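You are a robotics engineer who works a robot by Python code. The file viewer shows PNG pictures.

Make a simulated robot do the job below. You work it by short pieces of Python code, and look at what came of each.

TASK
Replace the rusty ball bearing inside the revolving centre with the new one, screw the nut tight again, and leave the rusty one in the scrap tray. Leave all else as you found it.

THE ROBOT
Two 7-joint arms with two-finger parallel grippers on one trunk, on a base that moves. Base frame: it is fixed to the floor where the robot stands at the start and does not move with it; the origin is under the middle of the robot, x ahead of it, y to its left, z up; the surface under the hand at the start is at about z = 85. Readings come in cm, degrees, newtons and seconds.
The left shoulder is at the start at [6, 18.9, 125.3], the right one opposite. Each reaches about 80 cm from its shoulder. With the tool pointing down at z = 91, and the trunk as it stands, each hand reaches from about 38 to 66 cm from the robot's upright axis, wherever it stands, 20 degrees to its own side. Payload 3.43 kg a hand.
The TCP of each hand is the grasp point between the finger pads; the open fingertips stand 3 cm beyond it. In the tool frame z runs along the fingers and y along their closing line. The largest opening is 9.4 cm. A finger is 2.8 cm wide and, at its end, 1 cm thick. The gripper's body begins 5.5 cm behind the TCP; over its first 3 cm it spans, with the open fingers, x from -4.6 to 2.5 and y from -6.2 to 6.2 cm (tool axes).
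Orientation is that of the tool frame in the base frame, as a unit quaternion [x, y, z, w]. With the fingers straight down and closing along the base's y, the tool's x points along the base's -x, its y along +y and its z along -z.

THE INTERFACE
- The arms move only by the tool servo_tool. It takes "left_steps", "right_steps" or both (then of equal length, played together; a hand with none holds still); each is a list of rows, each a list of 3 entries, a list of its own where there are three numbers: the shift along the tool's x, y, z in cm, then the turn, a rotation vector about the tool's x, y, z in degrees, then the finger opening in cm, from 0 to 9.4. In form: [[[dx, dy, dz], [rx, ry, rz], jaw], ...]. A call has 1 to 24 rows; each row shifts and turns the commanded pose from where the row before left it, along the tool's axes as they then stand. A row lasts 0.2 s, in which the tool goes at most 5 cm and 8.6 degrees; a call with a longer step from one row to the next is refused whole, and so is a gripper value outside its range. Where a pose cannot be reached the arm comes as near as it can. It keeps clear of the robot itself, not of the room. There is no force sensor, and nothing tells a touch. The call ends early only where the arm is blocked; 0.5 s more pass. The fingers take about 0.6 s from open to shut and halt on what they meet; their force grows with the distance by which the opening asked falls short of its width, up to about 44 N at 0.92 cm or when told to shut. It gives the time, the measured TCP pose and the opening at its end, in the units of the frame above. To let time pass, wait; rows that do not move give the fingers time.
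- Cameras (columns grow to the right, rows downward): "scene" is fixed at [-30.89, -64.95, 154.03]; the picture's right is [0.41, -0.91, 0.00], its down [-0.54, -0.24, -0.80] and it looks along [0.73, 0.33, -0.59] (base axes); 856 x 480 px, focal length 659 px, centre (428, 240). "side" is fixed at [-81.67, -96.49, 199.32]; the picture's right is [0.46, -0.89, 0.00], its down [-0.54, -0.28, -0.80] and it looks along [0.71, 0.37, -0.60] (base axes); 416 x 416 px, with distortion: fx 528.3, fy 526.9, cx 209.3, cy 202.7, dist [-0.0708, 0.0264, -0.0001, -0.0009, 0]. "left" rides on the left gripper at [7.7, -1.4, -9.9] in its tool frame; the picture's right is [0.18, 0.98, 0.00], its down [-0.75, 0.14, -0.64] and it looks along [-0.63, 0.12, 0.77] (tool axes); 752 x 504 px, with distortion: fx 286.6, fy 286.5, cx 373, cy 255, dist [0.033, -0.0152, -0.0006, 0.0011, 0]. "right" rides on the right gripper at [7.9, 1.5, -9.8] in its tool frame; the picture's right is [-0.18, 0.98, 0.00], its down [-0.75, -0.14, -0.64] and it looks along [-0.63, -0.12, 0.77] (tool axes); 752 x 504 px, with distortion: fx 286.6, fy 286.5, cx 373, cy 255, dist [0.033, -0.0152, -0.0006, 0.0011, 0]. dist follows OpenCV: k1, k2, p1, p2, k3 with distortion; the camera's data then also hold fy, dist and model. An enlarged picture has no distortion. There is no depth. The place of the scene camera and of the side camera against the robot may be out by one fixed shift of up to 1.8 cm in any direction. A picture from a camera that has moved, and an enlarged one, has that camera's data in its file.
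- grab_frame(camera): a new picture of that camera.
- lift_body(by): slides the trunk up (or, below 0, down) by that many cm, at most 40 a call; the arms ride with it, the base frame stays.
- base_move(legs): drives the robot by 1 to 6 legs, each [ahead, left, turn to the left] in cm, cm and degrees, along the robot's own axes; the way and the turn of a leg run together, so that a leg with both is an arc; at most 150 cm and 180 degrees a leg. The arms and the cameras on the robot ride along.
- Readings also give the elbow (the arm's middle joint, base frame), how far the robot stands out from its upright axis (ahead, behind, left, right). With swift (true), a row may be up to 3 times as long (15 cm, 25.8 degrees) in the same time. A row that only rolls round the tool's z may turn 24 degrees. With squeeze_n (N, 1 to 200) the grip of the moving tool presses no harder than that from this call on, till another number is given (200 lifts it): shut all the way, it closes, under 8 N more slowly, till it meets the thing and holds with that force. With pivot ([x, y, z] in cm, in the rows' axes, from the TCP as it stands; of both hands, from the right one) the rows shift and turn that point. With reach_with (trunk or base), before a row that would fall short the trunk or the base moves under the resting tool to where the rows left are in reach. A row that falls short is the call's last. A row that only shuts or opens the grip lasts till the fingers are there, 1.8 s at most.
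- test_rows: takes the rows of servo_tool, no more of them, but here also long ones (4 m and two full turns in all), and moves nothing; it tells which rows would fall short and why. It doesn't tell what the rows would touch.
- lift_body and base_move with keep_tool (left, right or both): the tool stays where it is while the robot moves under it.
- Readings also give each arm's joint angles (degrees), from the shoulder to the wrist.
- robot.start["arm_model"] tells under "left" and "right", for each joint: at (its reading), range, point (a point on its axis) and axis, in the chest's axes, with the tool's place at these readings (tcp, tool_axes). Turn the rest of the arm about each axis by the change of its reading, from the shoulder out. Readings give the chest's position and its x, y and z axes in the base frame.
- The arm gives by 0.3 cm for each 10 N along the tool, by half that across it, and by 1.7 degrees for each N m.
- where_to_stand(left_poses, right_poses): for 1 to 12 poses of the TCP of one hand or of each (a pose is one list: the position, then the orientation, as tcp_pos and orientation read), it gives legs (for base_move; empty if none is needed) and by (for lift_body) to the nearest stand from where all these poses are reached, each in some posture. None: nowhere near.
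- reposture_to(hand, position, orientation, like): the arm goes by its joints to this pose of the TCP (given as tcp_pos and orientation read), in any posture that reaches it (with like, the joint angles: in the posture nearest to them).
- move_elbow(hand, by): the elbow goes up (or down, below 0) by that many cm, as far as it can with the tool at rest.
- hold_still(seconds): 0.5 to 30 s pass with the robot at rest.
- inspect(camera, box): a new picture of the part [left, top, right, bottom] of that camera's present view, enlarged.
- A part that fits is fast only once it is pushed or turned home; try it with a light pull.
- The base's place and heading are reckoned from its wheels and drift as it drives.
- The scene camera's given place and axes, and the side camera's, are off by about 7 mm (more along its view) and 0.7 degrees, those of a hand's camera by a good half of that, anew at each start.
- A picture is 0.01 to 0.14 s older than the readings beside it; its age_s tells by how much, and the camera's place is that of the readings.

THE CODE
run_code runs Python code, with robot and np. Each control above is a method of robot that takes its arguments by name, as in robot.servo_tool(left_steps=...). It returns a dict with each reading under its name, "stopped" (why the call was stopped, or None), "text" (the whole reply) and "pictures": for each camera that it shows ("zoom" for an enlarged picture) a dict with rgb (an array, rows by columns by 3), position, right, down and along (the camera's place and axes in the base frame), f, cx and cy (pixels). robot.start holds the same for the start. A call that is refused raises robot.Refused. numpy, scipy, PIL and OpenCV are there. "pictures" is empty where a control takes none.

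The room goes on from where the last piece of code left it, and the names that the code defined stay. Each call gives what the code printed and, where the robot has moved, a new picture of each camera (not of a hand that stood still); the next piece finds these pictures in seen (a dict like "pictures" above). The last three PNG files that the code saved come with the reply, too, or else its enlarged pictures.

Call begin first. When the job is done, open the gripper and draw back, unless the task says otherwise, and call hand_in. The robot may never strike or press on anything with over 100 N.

Request:
begin()

```text
The code runs in /workdir/runs/start0.
time_s: 0.0
left_tcp_pos: [34.85, -3.05, 112.6]
left_orientation: [0.0, 1.0, 0.001, 0.0]
left_gripper_width: 9.42
left_joint angles: [-37.0, 20.8, 9.2, 111.7, 0.0, 38.3, 37.0]
left_elbow: [19.29, 8.94, 152.24]
right_tcp_pos: [31.62, -47.72, 109.06]
right_orientation: [0.0, 1.0, 0.001, -0.001]
right_gripper_width: 9.41
right_joint angles: [48.3, 14.2, 36.1, 89.6, 0.0, 40.2, -48.3]
right_elbow: [18.31, -32.48, 148.37]
trunk travel left (down, up): [-82.5, 16.5]
robot x, y, heading: [0.05, -0.26, -0.3]
stands out: [40.4, 23.0, 27.9, 53.9]
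chest position: [0.09, -0.23, 125.32]
chest axes: [[1.0, 0.0, -0.001], [0.0, 1.0, 0.0014], [0.001, -0.0014, 1.0]]
at 0 s; pictures: scene, right, left, side
```

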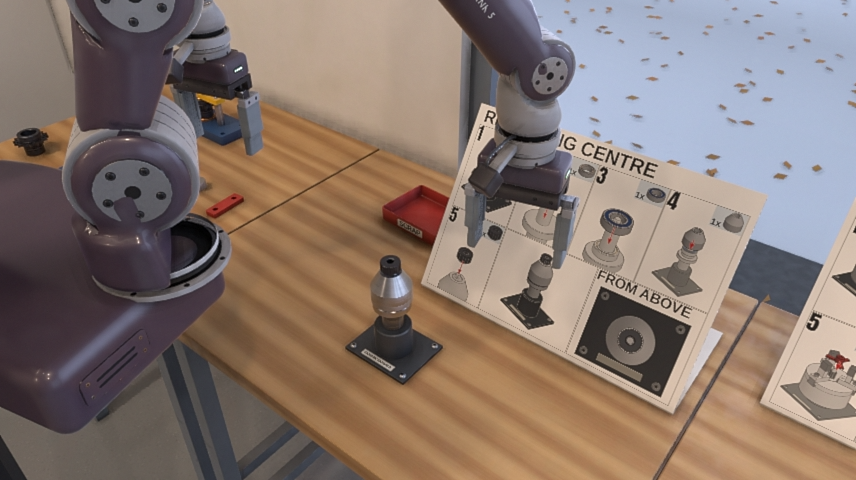

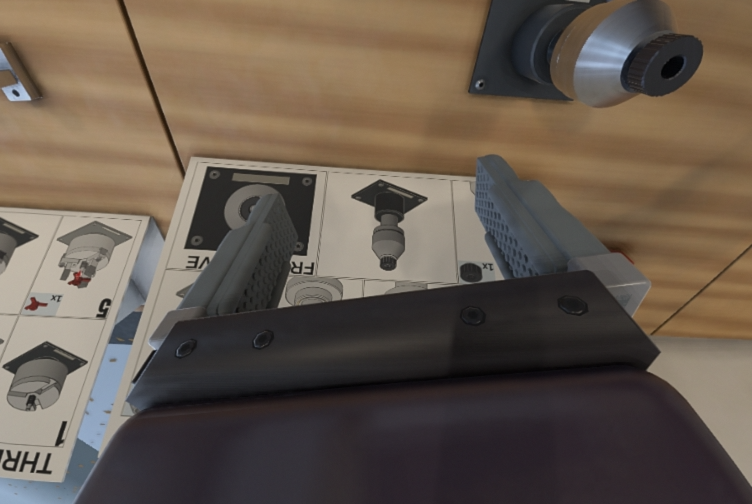

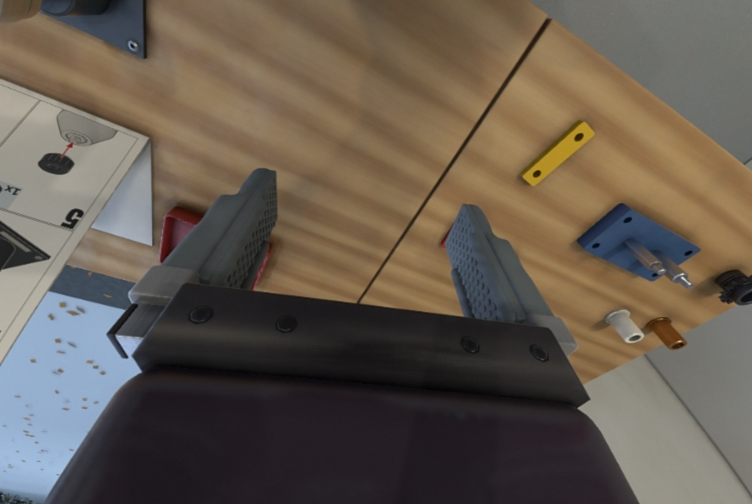

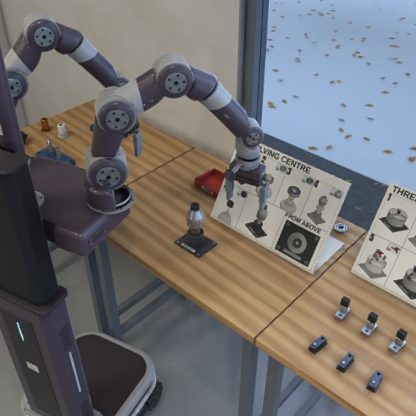

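```python
import json
print(robot.start.keys())
print(robot.start['arm_model'])
from PIL import Image
def save(p,name):
    Image.fromarray(p['rgb']).save(name)
r=robot.inspect(camera='scene',box=[410,90,780,420]); save(r['pictures']['zoom'],'a.png'); print(r['text'])
r=robot.inspect(camera='scene',box=[320,240,470,390]); save(r['pictures']['zoom'],'b.png')
r=robot.inspect(camera='side',box=[170,130,380,290]); save(r['pictures']['zoom'],'c.png')
```

```text
dict_keys(['stopped', 'text', 'time_s', 'left_tcp_pos', 'left_orientation', 'left_gripper_width', 'left_joint angles', 'left_elbow', 'right_tcp_pos', 'right_orientation', 'right_gripper_width', 'right_joint angles', 'right_elbow', 'trunk travel left (down, up)', 'robot x, y, heading', 'stands out', 'chest position', 'chest axes', 'pictures', 'arm_model'])
{'left': {'at': [-37.03, 20.85, 9.18, 111.66, 0.02, 38.29, 37.01], 'range': [[-129.0, 129.0], [-18.0, 155.0], [-26.0, 95.0], [2.0, 147.0], [-164.0, 164.0], [-115.0, 55.0], [-172.0, 172.0]], 'point': [[5.88, 19.05, -9.98], [5.87, 19.06, 0.02], [10.36, 15.68, 14.87], [19.09, 9.1, 26.89], [25.55, 4.23, 22.27], [34.67, -2.66, 7.85], [34.68, -2.67, 0.85]], 'axis': [[-0.001, 0.0014, 1.0], [0.6022, 0.7983, -0.0005], [0.6022, 0.7983, -0.0005], [0.6022, 0.7983, -0.0005], [-0.4957, 0.3744, 0.7836], [0.602, 0.7985, -0.0008], [-0.0012, 0.0018, 1.0]], 'slides': [False, False, False, False, False, False, False], 'tcp': [34.69, -2.7, -12.65], 'tool_axes': [[-1.0, 0.0, -0.0012], [0.0, 1.0, -0.0018], [0.0012, -0.0018, -1.0]]}, 'right': {'at': [48.29, 14.17, 36.06, 89.56, -0.03, 40.2, -48.27], 'range': [[-129.0, 129.0], [-18.0, 155.0], [-26.0, 95.0], [2.0, 147.0], [-164.0, 164.0], [-115.0, 55.0], [-172.0, 172.0]], 'point': [[5.88, -18.72, -9.93], [5.87, -18.7, 0.07], [8.44, -21.58, 15.47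], [18.03, -32.34, 22.99], [23.51, -38.49, 18.63], [31.43, -47.38, 4.6], [31.43, -47.39, -2.4]], 'axis': [[0.001, -0.0014, -1.0], [0.7465, 0.6654, -0.0002], [0.7465, 0.6654, -0.0002], [0.7465, 0.6654, -0.0002], [0.4303, -0.483, -0.7626], [0.7463, 0.6656, -0.0005], [0.001, -0.0018, -1.0]], 'slides': [False, False, False, False, False, False, False], 'tcp': [31.45, -47.41, -15.9], 'tool_axes': [[-1.0, 0.0, -0.001], [0.0, 1.0, -0.0018], [0.001, -0.0018, -1.0]]}}
1.45 times; it has an f, cx and cy of its own
at 0 s; pictures: a.png, b.png, c.png
```

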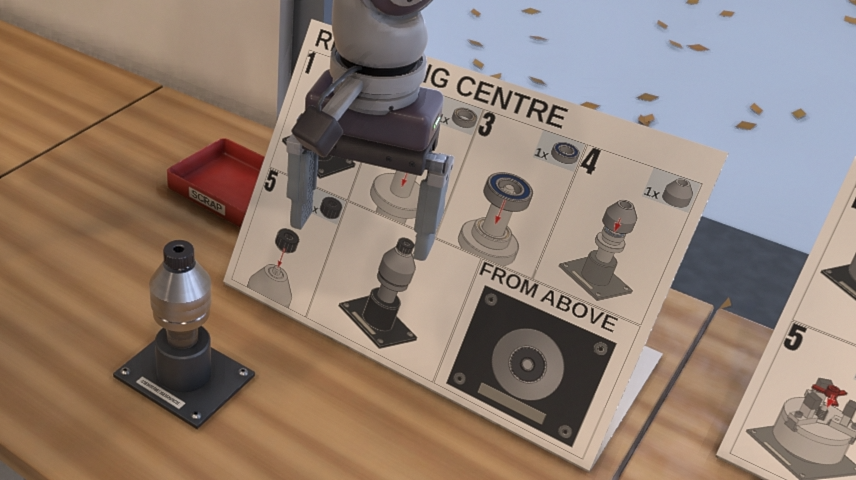

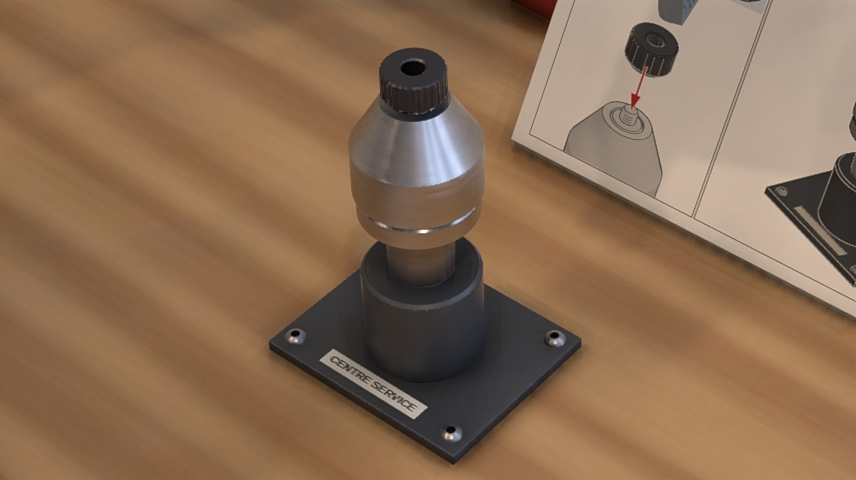

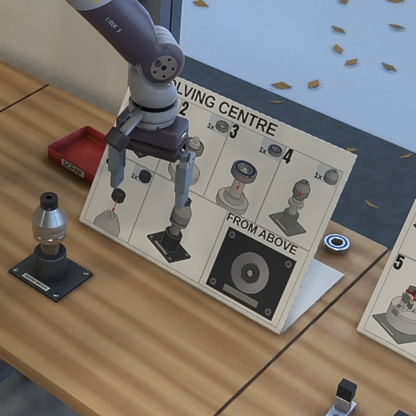

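```python
import cv2
from scipy.spatial.transform import Rotation as Rot
np.set_printoptions(precision=2,suppress=True)
P0=robot.start['pictures']
for k,v in P0.items(): print(k,{a:b for a,b in v.items() if a!='rgb'})
def ray(p,u,v):
    f=p['f']; fy=p.get('fy',f)
    if p.get('dist') is not None:
        K=np.array([[f,0,p['cx']],[0,fy,p['cy']],[0,0,1.]])
        x,y=cv2.undistortPoints(np.array([[[u,v]]],float),K,np.array(p['dist'],float))[0,0]
    else:
        x=(u-p['cx'])/f; y=(v-p['cy'])/fy
    d=np.array(p['right'])*x+np.array(p['down'])*y+np.array(p['along'])
    return np.array(p['position'],float),d/np.linalg.norm(d)
def onz(p,u,v,z):
    o,d=ray(p,u,v); return o+d*(z-o[2])/d[2]
def tri(*obs):
    A=np.zeros((3,3));b=np.zeros(3);rs=[]
    for p,u,v in obs:
        o,d=ray(p,u,v); M=np.eye(3)-np.outer(d,d);A+=M;b+=M@o;rs.append((o,M))
    X=np.linalg.solve(A,b)
    return X,[round(float(np.linalg.norm(M@(X-o))),2) for o,M in rs]
def proj(p,X):
    X=np.atleast_2d(np.array(X,float))-np.array(p['position'])
    c=np.stack([X@np.array(p['right']),X@np.array(p['down']),X@np.array(p['along'])],1)
    f=p['f']; fy=p.get('fy',f)
    K=np.array([[f,0,p['cx']],[0,fy,p['cy']],[0,0,1.]])
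    d=np.array(p['dist'],float) if p.get('dist') is not None else np.zeros(5)
    return cv2.projectPoints(c,np.zeros(3),np.zeros(3),K,d)[0][:,0]
S=P0['scene'];D=P0['side'];Rr=P0['right'];L=P0['left']
print('nut top',tri((S,390.5,261),(D,195,205),(Rr,673,67)))
print('plate corner',tri((S,437,347),(Rr,480,84)))
for n,(u,v) in dict(b_bl=(422,284),b_br=(673,412),tray=(410,225),plate=(394,349)).items(): print(n,onz(S,u,v,85))
print('bearing',onz(D,340,228,86))
print('board top',tri((S,767,194),(D,349,184)))
print('board bot',tri((S,673,412),(D,313,273)))
r=robot.inspect(camera='side',box=[300,190,370,270]); save(r['pictures']['zoom'],'c.png')
r=robot.inspect(camera='scene',box=[470,130,680,280]); save(r['pictures']['zoom'],'a.png')
```

```text
scene {'position': array([-30.89, -64.95, 154.03]), 'right': array([ 0.41, -0.91,  0.  ]), 'down': array([-0.54, -0.24, -0.8 ]), 'along': array([ 0.73,  0.33, -0.59]), 'f': 659.4, 'cx': 428.0, 'cy': 240.0, 'age_s': 0.044}
right {'position': array([ 23.73, -46.28, 119.03]), 'right': array([ 0.18,  0.98, -0.  ]), 'down': array([ 0.75, -0.14,  0.64]), 'along': array([ 0.63, -0.12, -0.77]), 'f': 286.6, 'cx': 373.0, 'cy': 255.0, 'fy': 286.5, 'dist': array([ 0.03, -0.02, -0.  ,  0.  ,  0.  ]), 'model': 'radial', 'age_s': 0.037}
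left {'position': array([ 27.24,  -4.46, 122.59]), 'right': array([-0.18,  0.98,  0.  ]), 'down': array([0.75, 0.14, 0.64]), 'along': array([ 0.63,  0.12, -0.77]), 'f': 286.6, 'cx': 373.0, 'cy': 255.0, 'fy': 286.5, 'dist': array([ 0.03, -0.02, -0.  ,  0.  ,  0.  ]), 'model': 'radial', 'age_s': 0.041}
side {'position': array([-81.67, -96.49, 199.32]), 'right': array([ 0.46, -0.89,  0.  ]), 'down': array([-0.54, -0.28, -0.8 ]), 'along': array([ 0.71,  0.37, -0.6 ]), 'f': 528.3, 'cx': 209.3, 'cy': 202.7, 'fy': 526.9, 'dist': array([-0.07,  0.03, -0.  , -0.  ,  0.  ]), 'model': 'radial', 'age_s': 0.091}
nut top (array([ 28.12, -33.55, 102.44]), [0.84, 0.79, 0.83])
plate corner (array([ 31.39, -37.51,  84.88]), [0.93, 0.93])
b_bl [ 43.11 -30.71  85.  ]
b_br [ 33.07 -71.25  85.  ]
tray [ 57.29 -21.83  85.  ]
plate [ 28.32 -33.04  85.  ]
bearing [ 58.64 -72.85  86.  ]
board top (array([ 48.28, -74.78, 110.92]), [0.22, 0.22])
board bot (array([ 33.86, -71.43,  85.19]), [0.72, 0.72])
at 0 s; pictures: c.png, a.png
```

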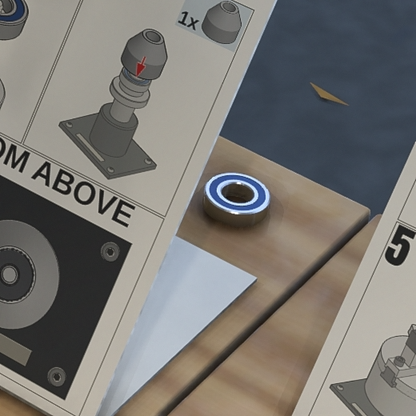

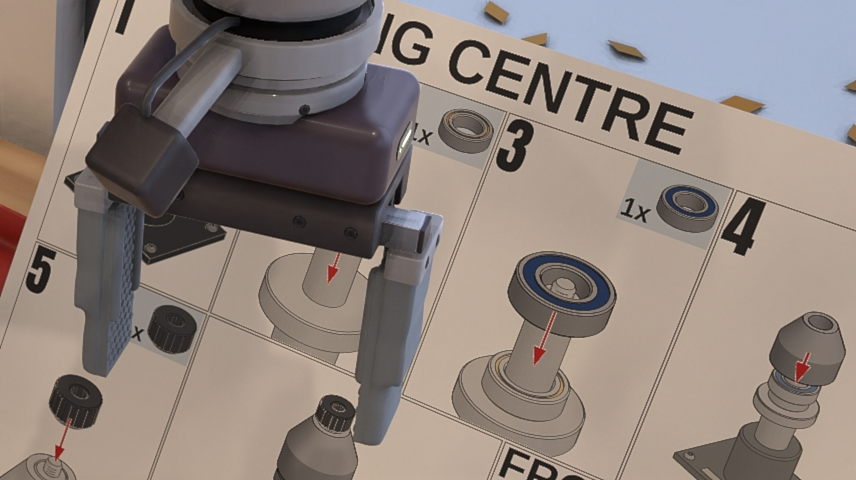

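```python
for n,(u,v) in dict(e1=(180,337),e2=(372,478),foot=(722,332),far1=(380,150),far2=(768,298),seam=(655,478)).items(): print(n,onz(S,u,v,85))
for n,(u,v) in dict(e1=(105,237),e2=(255,338),e3=(345,414),far=(360,230),foot=(344,248)).items(): print(n,onz(D,u,v,85))
for n,(u,v) in dict(leg1=(110,338),leg2=(245,415),base_front=(158,385),base2=(150,360),base3=(80,340)).items(): print(n,onz(D,u,v,0),onz(D,u,v,25))
r=robot.inspect(camera='side',box=[0,216,300,416]); save(r['pictures']['zoom'],'c.png')
print(robot.where_to_stand(right_poses=[[58.6,-72.9,88,0,1,0,0],[58.6,-72.9,118,0,1,0,0]]))
print(robot.where_to_stand(right_poses=[[28,-33.5,88,0,1,0,0],[28,-33.5,112,0,1,0,0]]))
print(robot.where_to_stand(left_poses=[[28,-33.5,88,0,1,0,0],[28,-33.5,112,0,1,0,0]]))
```

```text
e1 [17.62 -3.26 85.  ]
e2 [  8.44 -40.06  85.  ]
foot [ 51.31 -75.86  85.  ]
far1 [80.09 -3.82 85.  ]
far2 [ 62.31 -81.86  85.  ]
seam [ 22.14 -70.63  85.  ]
e1 [19.42 -4.96 85.  ]
e2 [  4.23 -65.6   85.  ]
e3 [ -6.71 -93.69  85.  ]
far [ 61.98 -78.99  85.  ]
foot [ 50.61 -76.7   85.  ]
leg1 [36.61 17.58  0.  ] [21.77  3.28 25.  ]
leg2 [ 29.88 -54.96   0.  ] [ 15.88 -60.17  25.  ]
base_front [ 25.51 -15.74   0.  ] [ 12.07 -25.87  25.  ]
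base2 [34.9  -5.69  0.  ] [ 20.27 -17.08  25.  ]
base3 [29.04 29.32  0.  ] [15.15 13.54 25.  ]
{'stopped': None, 'text': 'legs: [[15.0, -30.0, 0.0]]\nby: 10.0', 'legs': [[15.0, -30.0, 0.0]], 'by': 10.0, 'pictures': {}}
{'stopped': None, 'text': 'legs: []\nby: 0.0', 'legs': [], 'by': 0.0, 'pictures': {}}
{'stopped': None, 'text': 'legs: [[0.0, -15.0, 0.0]]\nby: 0.0', 'legs': [[0.0, -15.0, 0.0]], 'by': 0.0, 'pictures': {}}
at 0 s; pictures: scene, side, c.png
```

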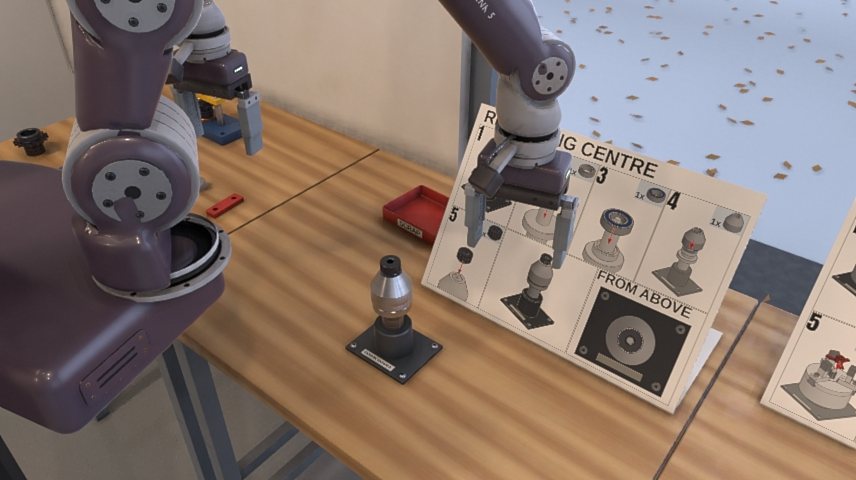

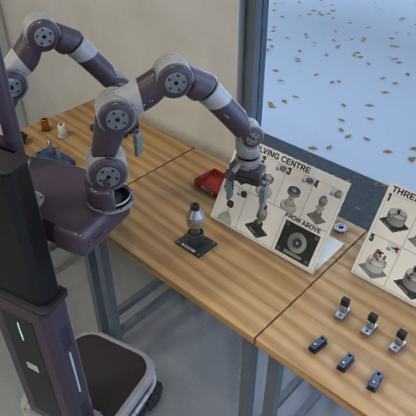

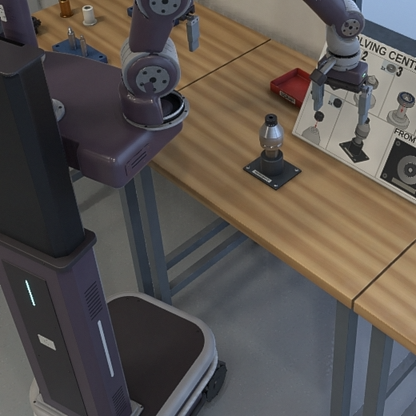

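```python
ST=dict(robot.start)
def upd(r):
    for k,v in r.items():
        if k not in('pictures','text'): ST[k]=v
    if r.get('stopped'): print('STOPPED',r['stopped'])
    return r
def pose(h): return np.array(ST[h+'_tcp_pos'],float),Rot.from_quat(ST[h+'_orientation'])
DOWN=Rot.from_quat([0,1,0,0])
def Rd(yaw=0,pitch=0,roll=0):
    # yaw about base z; pitch>0 tilts the fingers to point ahead (away from the camera side); roll about tool x
    return Rot.from_euler('z',yaw,degrees=True)*Rot.from_euler('y',-pitch,degrees=True)*DOWN*Rot.from_euler('x',roll,degrees=True)
JAW={'left':9.4,'right':9.4}
def mkrows(p0,R0,p1,R1,jaw,step=4.0,astep=8.0,n=None):
    rv=(R0.inv()*R1).as_rotvec()
    if n is None: n=max(1,int(np.ceil(max(np.linalg.norm(p1-p0)/step,np.degrees(np.linalg.norm(rv))/astep))))
    rows=[];R=R0
    for i in range(n):
        rows.append([[float(x) for x in R.inv().apply((p1-p0)/n)],[float(x) for x in np.degrees(rv/n)],float(jaw)])
        R=R*Rot.from_rotvec(rv/n)
    return rows
def play(h,rows,**kw):
    r=None
    for i in range(0,len(rows),24):
        r=upd(robot.servo_tool(**{h+'_steps':rows[i:i+24]},**kw))
        if r.get('stopped'): break
    return r
def show(h):
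    p,R=pose(h); print(h,p,'q',np.array(ST[h+'_orientation']).round(3).tolist(),'w',ST[h+'_gripper_width'],'j',ST[h+'_joint angles'],'elb',ST[h+'_elbow'],'t',ST['time_s'])
def go(h,p=None,R=None,jaw=None,step=4.0,astep=8.0,quiet=False,**kw):
    p0,R0=pose(h)
    p1=p0 if p is None else np.array(p,float); R1=R0 if R is None else R
    if jaw is not None: JAW[h]=jaw
    r=play(h,mkrows(p0,R0,p1,R1,JAW[h],step,astep),**kw)
    p2,R2=pose(h)
    if not quiet: show(h); print('  err',p2-p1,round(np.degrees((R2.inv()*R1).magnitude()),2))
    return r
def test(h,p,R):
    p0,R0=pose(h)
    rows=mkrows(p0,R0,np.array(p,float),R,JAW[h],step=20,astep=30)
    print(robot.test_rows(**{h+'_steps':rows})['text'])
def grab(c):
    return robot.grab_frame(camera=c)['pictures'][c]
def zoom(c,box,name=None):
    p=robot.inspect(camera=c,box=[int(b) for b in box])['pictures']['zoom']
    if name: save(p,name)
    return p
go('right',[31.6,-47.7,120],Rd(0))
test('right',[28,-33.5,120],Rd(0))
test('right',[28,-33.5,112],Rd(-13.5))
go('right',[28,-33.5,120],Rd(0))
```

```text
right [ 31.45 -47.58 120.09] q [0.0, 1.0, 0.0, 0.0] w 9.41 j [48.3, 9.3, 22.1, 92.5, 0.0, 56.0, -48.3] elb [15.19, -29.31, 152.9] t 2.5
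  err [-0.15  0.12  0.09] 0.0
every row is in reach
every row is in reach
right [ 28.17 -33.52 120.04] q [0.0, 1.0, 0.0, 0.0] w 9.41 j [33.4, -9.1, 21.7, 120.8, 0.0, 46.4, -33.4] elb [9.48, -21.55, 156.73] t 5.1
  err [ 0.17 -0.02  0.04] 0.0
at 5 s; pictures: scene, right, side
```

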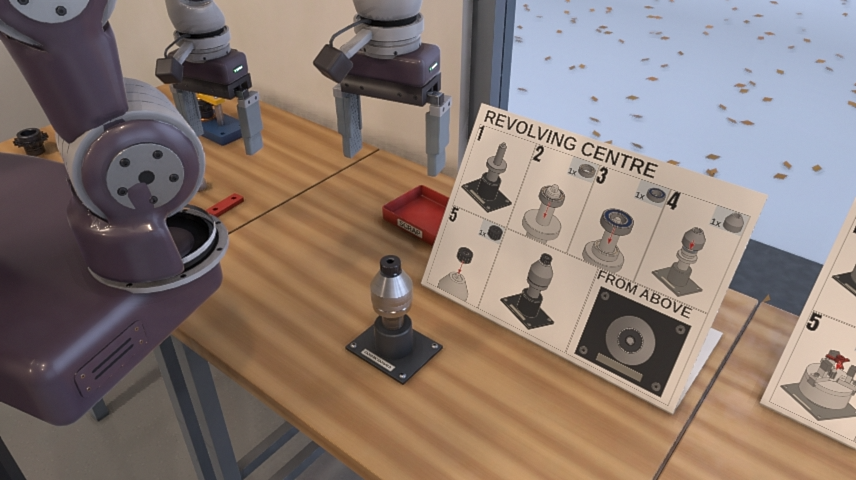

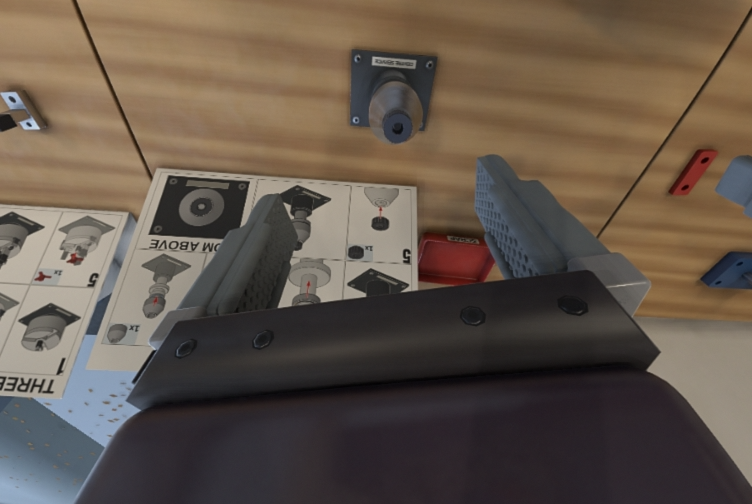

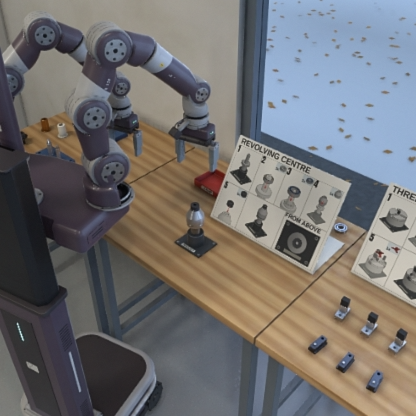

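```python
V1=seen['right']
zoom('scene',[450,120,620,250],'a.png')
zoom('scene',[560,160,760,300],'b.png')
zoom('scene',[420,190,600,340],'c.png')
```

```text
at 5 s; pictures: a.png, b.png, c.png
```

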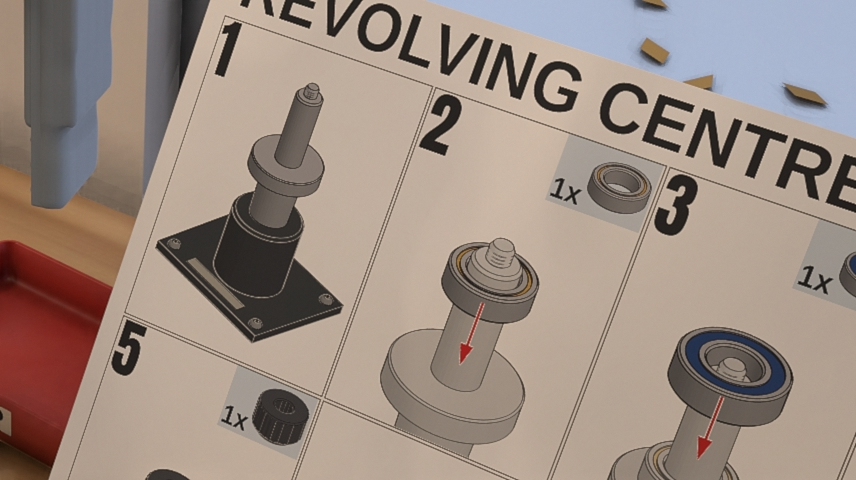

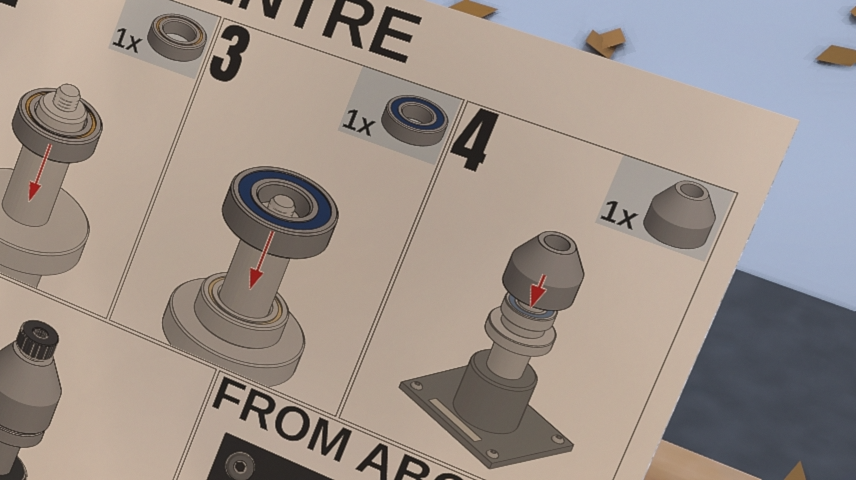

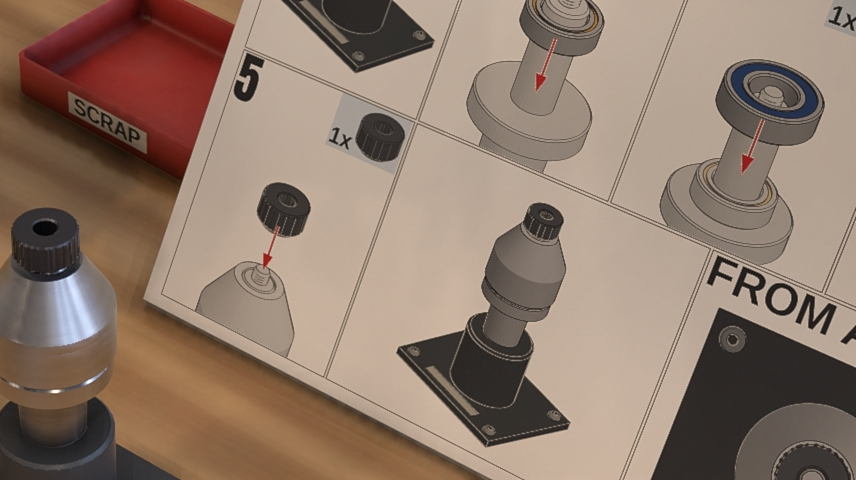

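```python
VIEWS=[]
def snap(h='right',tag=None):
    p=grab(h); P,R=pose(h); p=dict(p); p['tcp']=P; p['R']=R; p['tag']=tag; VIEWS.append(p); return p
for yaw,z in [(0,111),(-60,111),(-120,111),(60,111),(120,111),(0,117)]:
    r=go('right',[28,-33.5,z],Rd(yaw),astep=8)
    snap(tag=(yaw,z))
def mosaic(ims,name,cols=2):
    h,w=ims[0].shape[:2]; rows=(len(ims)+cols-1)//cols
    M=np.zeros((h*rows,w*cols,3),np.uint8)
    for i,m in enumerate(ims): M[(i//cols)*h:(i//cols+1)*h,(i%cols)*w:(i%cols+1)*w]=m
    Image.fromarray(M).save(name)
mosaic([v['rgb'] for v in VIEWS],'a.png')
```

```text
right [ 28.07 -33.48 111.05] q [0.0, 1.0, 0.001, -0.001] w 9.41 j [33.5, -0.1, 29.4, 123.6, -0.1, 27.2, -33.4] elb [14.94, -24.85, 154.12] t 6.2
  err [0.07 0.02 0.05] 0.16
right [ 27.77 -33.38 110.87] q [0.502, 0.865, -0.001, 0.003] w 9.41 j [33.6, -0.4, 29.8, 123.9, -0.3, 26.4, 26.9] elb [14.69, -24.84, 154.13] t 8.2
  err [-0.23  0.12 -0.13] 0.44
right [ 28.19 -33.69 111.13] q [0.865, 0.501, -0.002, -0.003] w 9.41 j [33.5, 0.2, 29.3, 122.8, -0.3, 28.0, 86.6] elb [15.2, -24.9, 153.95] t 10.2
  err [ 0.19 -0.19  0.13] 0.44
right [ 27.9  -33.34 110.88] q [-0.5, 0.866, -0.002, 0.001] w 9.41 j [33.4, -0.4, 30.1, 123.6, 0.0, 26.5, -93.5] elb [15.07, -24.99, 153.99] t 15.1
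  err [-0.1   0.16 -0.12] 0.26
right [ 28.04 -33.63 110.9 ] q [0.867, -0.499, -0.003, 0.001] w 9.41 j [33.7, -0.1, 29.8, 123.0, -0.2, 27.4, -153.7] elb [14.82, -24.88, 153.95] t 17.0
  err [ 0.04 -0.13 -0.1 ] 0.39
right [ 27.9  -33.41 117.04] q [0.001, 1.0, 0.0, 0.004] w 9.41 j [33.6, -6.3, 23.3, 123.9, 0.3, 38.8, -33.7] elb [11.04, -22.16, 156.45] t 20.6
  err [-0.1   0.09  0.04] 0.47
at 21 s; pictures: scene, right, side, a.png
```

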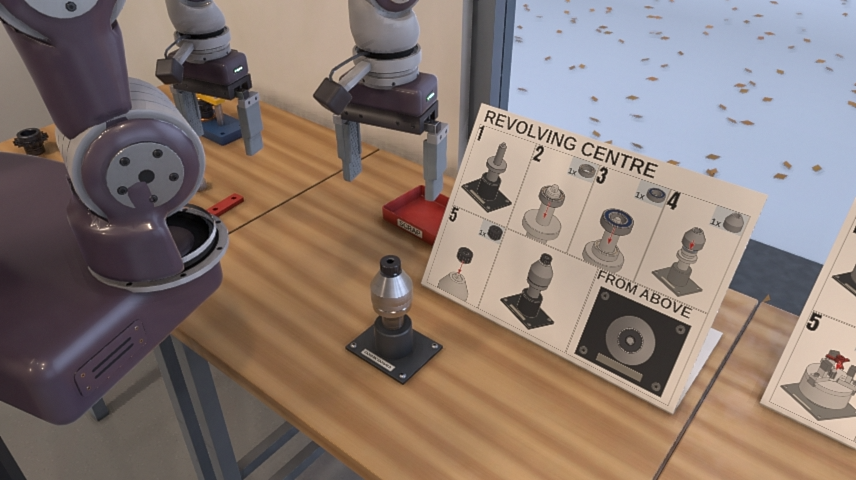

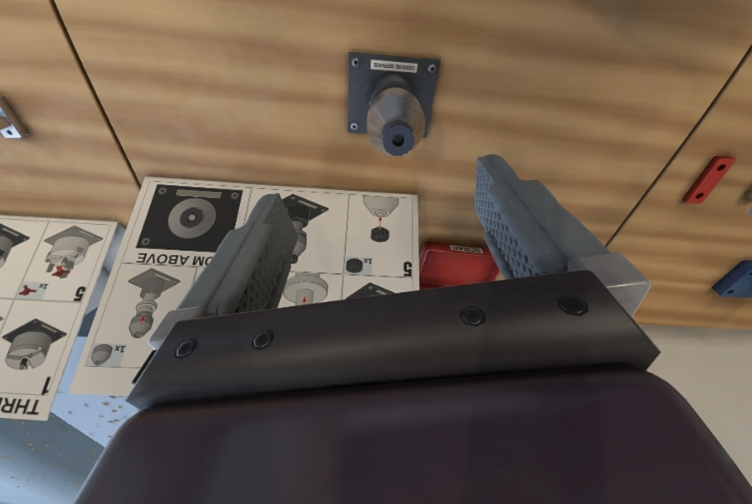

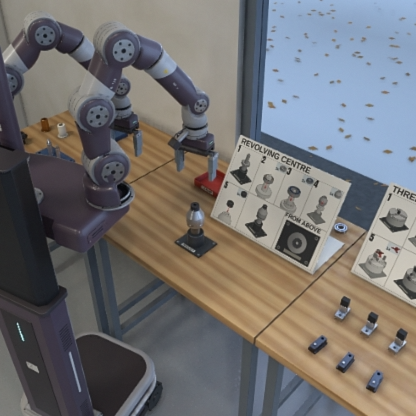

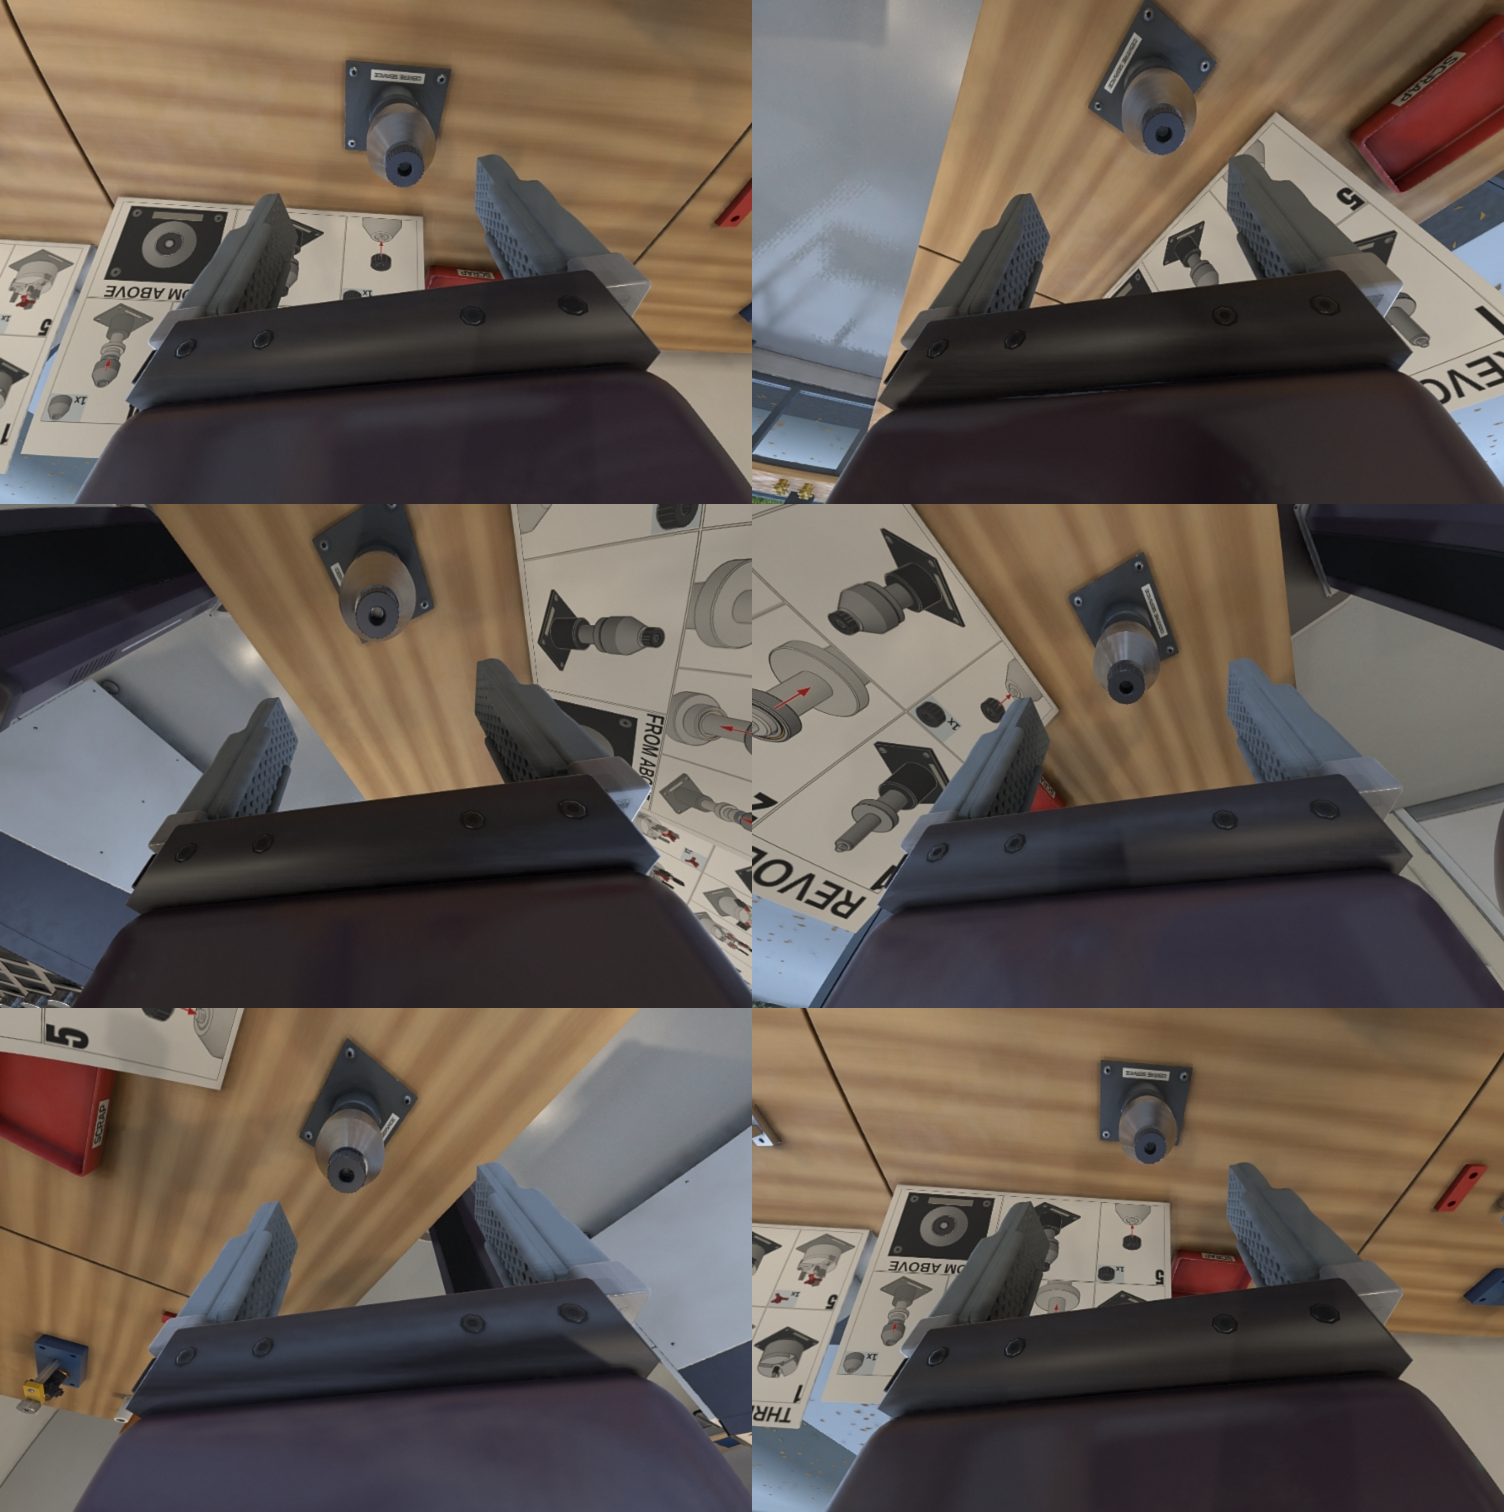

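```python
def crop(img,cx,cy,half=75,s=4,grid=True):
    x0=int(cx-half);y0=int(cy-half)
    M=np.array([[s,0,-x0*s+(s-1)/2],[0,s,-y0*s+(s-1)/2]],float)
    c=cv2.warpAffine(img,M,(2*half*s,2*half*s),flags=cv2.INTER_CUBIC)
    if grid:
        for x in range((x0//20+1)*20,x0+2*half,20):
            X=int((x-x0)*s+(s-1)/2); cv2.line(c,(X,0),(X,8),(255,255,0),1); cv2.putText(c,str(x),(X-12,20),0,0.4,(255,255,0),1)
        for y in range((y0//20+1)*20,y0+2*half,20):
            Y=int((y-y0)*s+(s-1)/2); cv2.line(c,(0,Y),(8,Y),(255,255,0),1); cv2.putText(c,str(y),(10,Y+4),0,0.4,(255,255,0),1)
    return c
cs=[(398,120),(400,80),(375,72),(372,125),(358,110),(394,105)]
mosaic([crop(v['rgb'],*c) for v,c in zip(VIEWS,cs)],'a.png',3)
for v in VIEWS:
    R=v['R']; print(R.inv().apply(v['position']-v['tcp']).round(3), R.inv().apply(v['along']).round(4),R.inv().apply(v['right']).round(4),v['age_s'])
```

```text
[ 8.06  1.59 -9.76] [-0.63 -0.12  0.77] [-0.19  0.98  0.  ] 0.05
[ 7.81  1.35 -9.83] [-0.63 -0.12  0.77] [-0.18  0.98  0.  ] 0.023
[ 7.98  1.26 -9.81] [-0.63 -0.12  0.77] [-0.18  0.98 -0.  ] 0.029
[ 7.97  1.5  -9.87] [-0.63 -0.12  0.77] [-0.18  0.98 -0.  ] 0.044
[ 7.73  1.6  -9.89] [-0.63 -0.12  0.77] [-0.18  0.98  0.  ] 0.034
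[ 8.02  1.61 -9.83] [-0.63 -0.12  0.77] [-0.18  0.98  0.  ] 0.045
at 21 s; pictures: a.png
```

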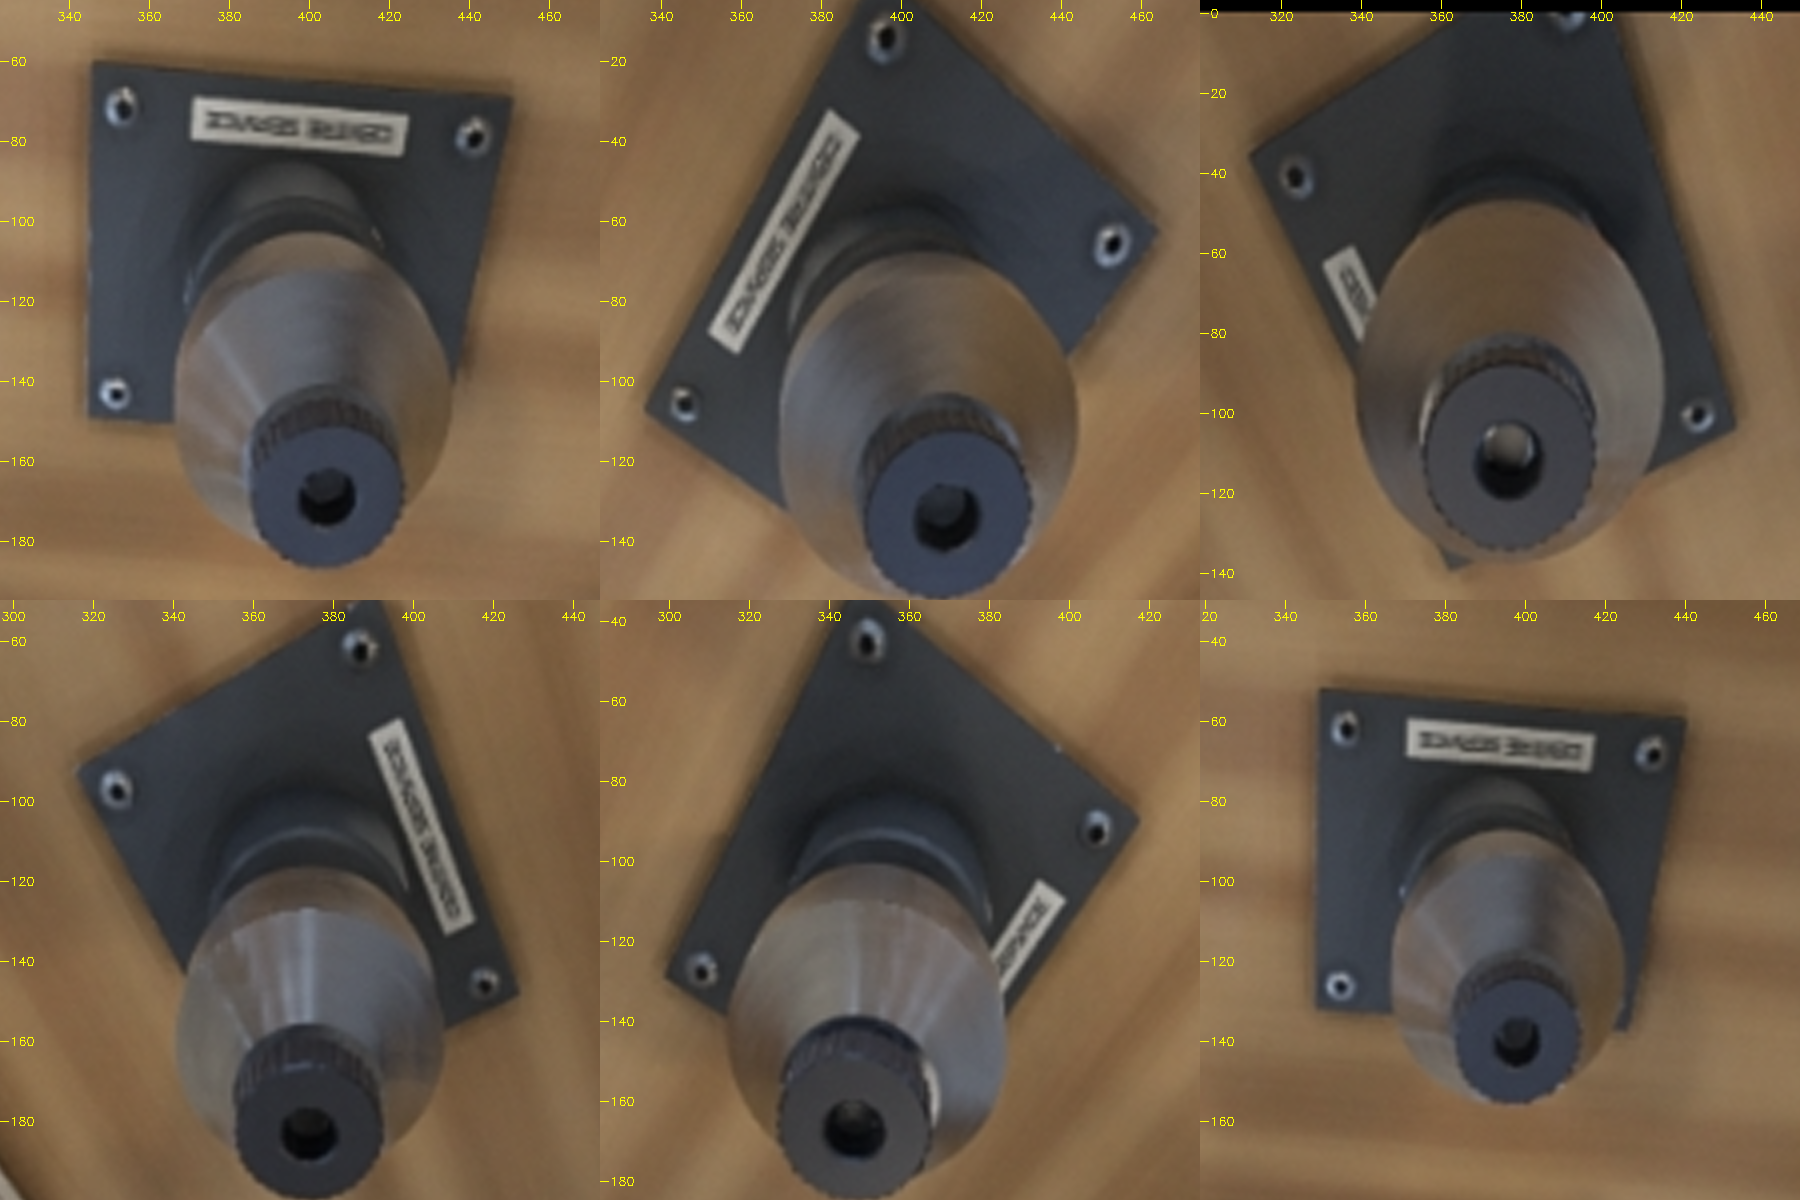

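```python
from scipy.optimize import least_squares
raw=[dict(A=(123,108),B=(474,137),C=(116,393),N=(326,496)),
dict(B=(886,38),A=(685,403),D=(1112,244),N=(946,516)),
dict(B=(1296,177),C=(1697,415),N=(1508,459)),
dict(A=(360,650),B=(485,985),C=(117,790),N=(309,1131)),
dict(C=(867,643),A=(1097,832),D=(702,971),N=(854,1128)),
dict(A=(1347,729),B=(1653,755),C=(1340,986),N=(1517,1041))]
OBS=[]
for i,(d,c) in enumerate(zip(raw,cs)):
    for k,(X,Y) in d.items():
        OBS.append((i,k,(X-600*(i%3)-1.5)/4+c[0]-75,(Y-600*(i//3)-1.5)/4+c[1]-75))
def corr(p,c):
    # c: shift in camera axes (3), rotation in camera axes, degrees (3)
    A=np.stack([p['right'],p['down'],p['along']],1)
    U,_,Vt=np.linalg.svd(A); A=U@Vt
    B=A@Rot.from_rotvec(np.radians(c[3:6])).as_matrix()
    q=dict(p); q['position']=np.array(p['position'])+A@c[:3]; q['right'],q['down'],q['along']=B.T
    return q
names='ABCDN'
x0=np.concatenate([np.zeros(6)]+[tri(*[(VIEWS[i],u,v) for i,k,u,v in OBS if k==n])[0] for n in names])
print(x0[6:].reshape(-1,3))
def res(x):
    r=[]
    for i,k,u,v in OBS:
        j=names.index(k); r+=list(proj(corr(VIEWS[i],x[:6]),x[6+3*j:9+3*j])[0]-(u,v))
    return np.concatenate([np.array(r)/0.7,x[:3]/0.3,x[3:6]/0.3])
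s=least_squares(res,x0); print(s.x[:6]); print(s.x[6:].reshape(-1,3)); print((s.fun[:-6]*0.7).reshape(-1,2).T)
print(np.sqrt(np.diag(np.linalg.inv(s.jac.T@s.jac))))
with np.printoptions(precision=5): print(VIEWS[0]['position'],VIEWS[0]['along'],VIEWS[0]['dist'])
```

```text
[[ 24.51 -35.2   82.02]
 [ 27.23 -25.43  82.01]
 [ 32.2  -37.3   81.84]
 [ 34.75 -27.65  82.18]
 [ 29.68 -31.39  98.69]]
[-0.2   0.31  0.2  -0.37 -0.16 -0.11]
[[ 24.8  -35.25  84.97]
 [ 27.21 -26.17  85.01]
 [ 31.93 -37.13  84.94]
 [ 34.26 -28.07  85.02]
 [ 29.58 -31.62 100.18]]
[[-0.48 -0.38 -0.27 -0.56  0.63  0.28  0.1   0.39 -0.19  0.2  -0.03  0.99
   0.43  1.    0.79 -0.47 -0.67  0.11 -0.58 -0.5  -0.25 -0.32 -0.43]
 [ 0.18  0.37  0.16  0.01 -0.53 -0.1   0.01 -0.77  0.37  0.    0.53 -0.12
  -0.42 -0.24 -0.18 -0.01 -0.01 -0.02 -0.05  0.08  0.19  0.2   0.67]]
[0.07 0.25 0.27 0.22 0.21 0.24 0.08 0.05 0.87 0.05 0.16 0.87 0.1  0.09
 0.87 0.16 0.13 0.86 0.04 0.05 0.56]
[ 20.03 -31.91 120.83] [ 0.6286 -0.1173 -0.7689] [ 0.033  -0.0152 -0.0006  0.0011  0.    ]
at 21 s; pictures: none, as the robot has not moved
```

```python
CMD={h:pose(h) for h in('left','right')}
LOG=[]
def adv(h,rows):
    p,R=CMD[h]
    for d,rv,j in rows:
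        p=p+R.apply(d); R=R*Rot.from_rotvec(np.radians(rv))
    CMD[h]=(p,R)
def sync(h): CMD[h]=pose(h)
def go(h,p=None,R=None,jaw=None,step=4.0,astep=8.0,quiet=False,n=None,wait=0,**kw):
    p0,R0=CMD[h]
    p1=p0 if p is None else np.array(p,float); R1=R0 if R is None else R
    if jaw is not None: JAW[h]=jaw
    rows=mkrows(p0,R0,p1,R1,JAW[h],step,astep,n)+[[[0,0,0],[0,0,0],float(JAW[h])]]*wait
    r=play(h,rows,**kw); adv(h,rows)
    p2,R2=pose(h); e=p2-p1; er=np.degrees((R2*R1.inv()).as_rotvec()); LOG.append((h,e,er))
    if not quiet: print(h,p2,'w',ST[h+'_gripper_width'],'err',e,er,'j',ST[h+'_joint angles'],'t',ST['time_s'])
    if r.get('stopped') or np.linalg.norm(e)>1.0:
        print('!!',r['text']); raise RuntimeError('short')
    return r
n0=len(VIEWS)
for p,R in [([29.6,-31.6,107],Rd(0)),([36,-31.6,112],Rd(0,-20)),([33,-41,110],Rd(0,0,0)),([29,-22,110],Rd(0,0,0)),([22,-32,108],Rd(0,0)),([29.6,-31.6,126],Rd(0,-15))]:
    test('right',p,R)
    go('right',p,R); snap()
X=s.x[6:].reshape(-1,3)
cs2=[proj(corr(v,s.x[:6]),[29.6,-31.6,93])[0] for v in VIEWS[n0:]]
cs2=[(int(a),int(b)) for a,b in cs2]; print(cs2)
mosaic([crop(v['rgb'],*c,half=100,s=3) for v,c in zip(VIEWS[n0:],cs2)],'a.png',3)
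```

```text
every row is in reach
right [ 29.65 -31.62 106.92] w 9.41 err [ 0.05 -0.02 -0.08] [ 0.   -0.11  0.  ] j [28.1, 6.7, 31.4, 122.4, 0.1, 19.4, -28.3] t 21.7
right hand would fall short: row 1 (row 1: joint 6 at its end (1 is at the shoulder); short by 0.4 cm and 1.0 degrees; the last pose is in reach with the trunk moved by 5.0 cm; with reach_with the robot looks for a place from which the rows are in reach)
right [ 35.9  -31.63 111.79] w 9.41 err [-0.1  -0.03 -0.21] [-0.13 -1.   -0.09] j [19.1, 23.8, 16.7, 102.4, -7.6, 55.4, -13.6] t 23.2
every row is in reach
right [ 32.74 -40.96 109.74] w 9.41 err [-0.26  0.04 -0.26] [ 0.   -0.57 -0.11] j [39.6, 16.9, 21.5, 110.0, 0.7, 31.0, -40.1] t 24.3
every row is in reach
right [ 28.81 -21.96 109.57] w 9.41 err [-0.19  0.04 -0.43] [-0.23 -1.03 -0.11] j [7.3, -2.0, 27.1, 133.3, -0.5, 20.5, -6.7] t 25.8
every row is in reach
right [ 21.84 -32.08 107.61] w 9.41 err [-0.16 -0.08 -0.39] [-0.11 -1.03 -0.11] j [40.2, -2.6, 31.5, 136.4, 2.3, 13.9, -42.3] t 27.8
right hand would fall short: row 1 (row 1: joint 6 at its end (1 is at the shoulder); short by 6.1 cm and 5.0 degrees; the last pose is in reach with the trunk moved by 10.0 cm; with reach_with the robot looks for a place from which the rows are in reach)
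right [ 27.01 -31.76 120.52] w 9.41 err [-2.59 -0.16 -5.48] [-0.01 -5.13 -0.11] j [27.4, -2.0, 12.1, 123.6, -5.6, 55.1, -23.7] t 29.6
!! time_s: 29.6
left_tcp_pos: [34.81, -3.02, 112.6]
left_orientation: [0.0, 1.0, 0.001, 0.0]
left_gripper_width: 9.42
left_joint angles: [-37.1, 13.4, 25.3, 102.0, 0.0, 39.4, 37.1]
left_elbow: [18.66, 9.18, 151.79]
right_tcp_pos: [27.01, -31.76, 120.52]
right_orientation: [0.001, 0.996, 0.0, -0.086]
right_gripper_width: 9.41
right_joint angles: [27.4, -2.0, 12.1, 123.6, -5.6, 55.1, -23.7]
right_elbow: [11.02, -21.64, 156.86]
right hand out of reach, approached as far as the arm can: row 4 (row 4: joint 6 at its end (1 is at the shoulder); short by 1.7 cm and 1.0 degrees)
right joints allow a turn about the tool's z of: [190.0, -150.0]
trunk travel left (down, up): [-82.6, 16.4]
robot x, y, heading: [0.05, -0.26, -0.3]
stands out: [40.4, 23.0, 28.0, 37.9]
chest position: [0.09, -0.06, 126.18]
chest axes: [[1.0, 0.0, -0.0008], [0.0, 1.0, 0.0009], [0.0008, -0.0009, 1.0]]
Traceback (most recent call last):
  File "code9", line 23, in <module>
    go('right',p,R); snap()
    ~~^^^^^^^^^^^^^
  File "code9", line 18, in go
    print('!!',r['text']); raise RuntimeError('short')
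                           ^^^^^^^^^^^^^^^^^^^^^^^^^^^
RuntimeError: short
at 30 s; pictures: scene, right, side
```

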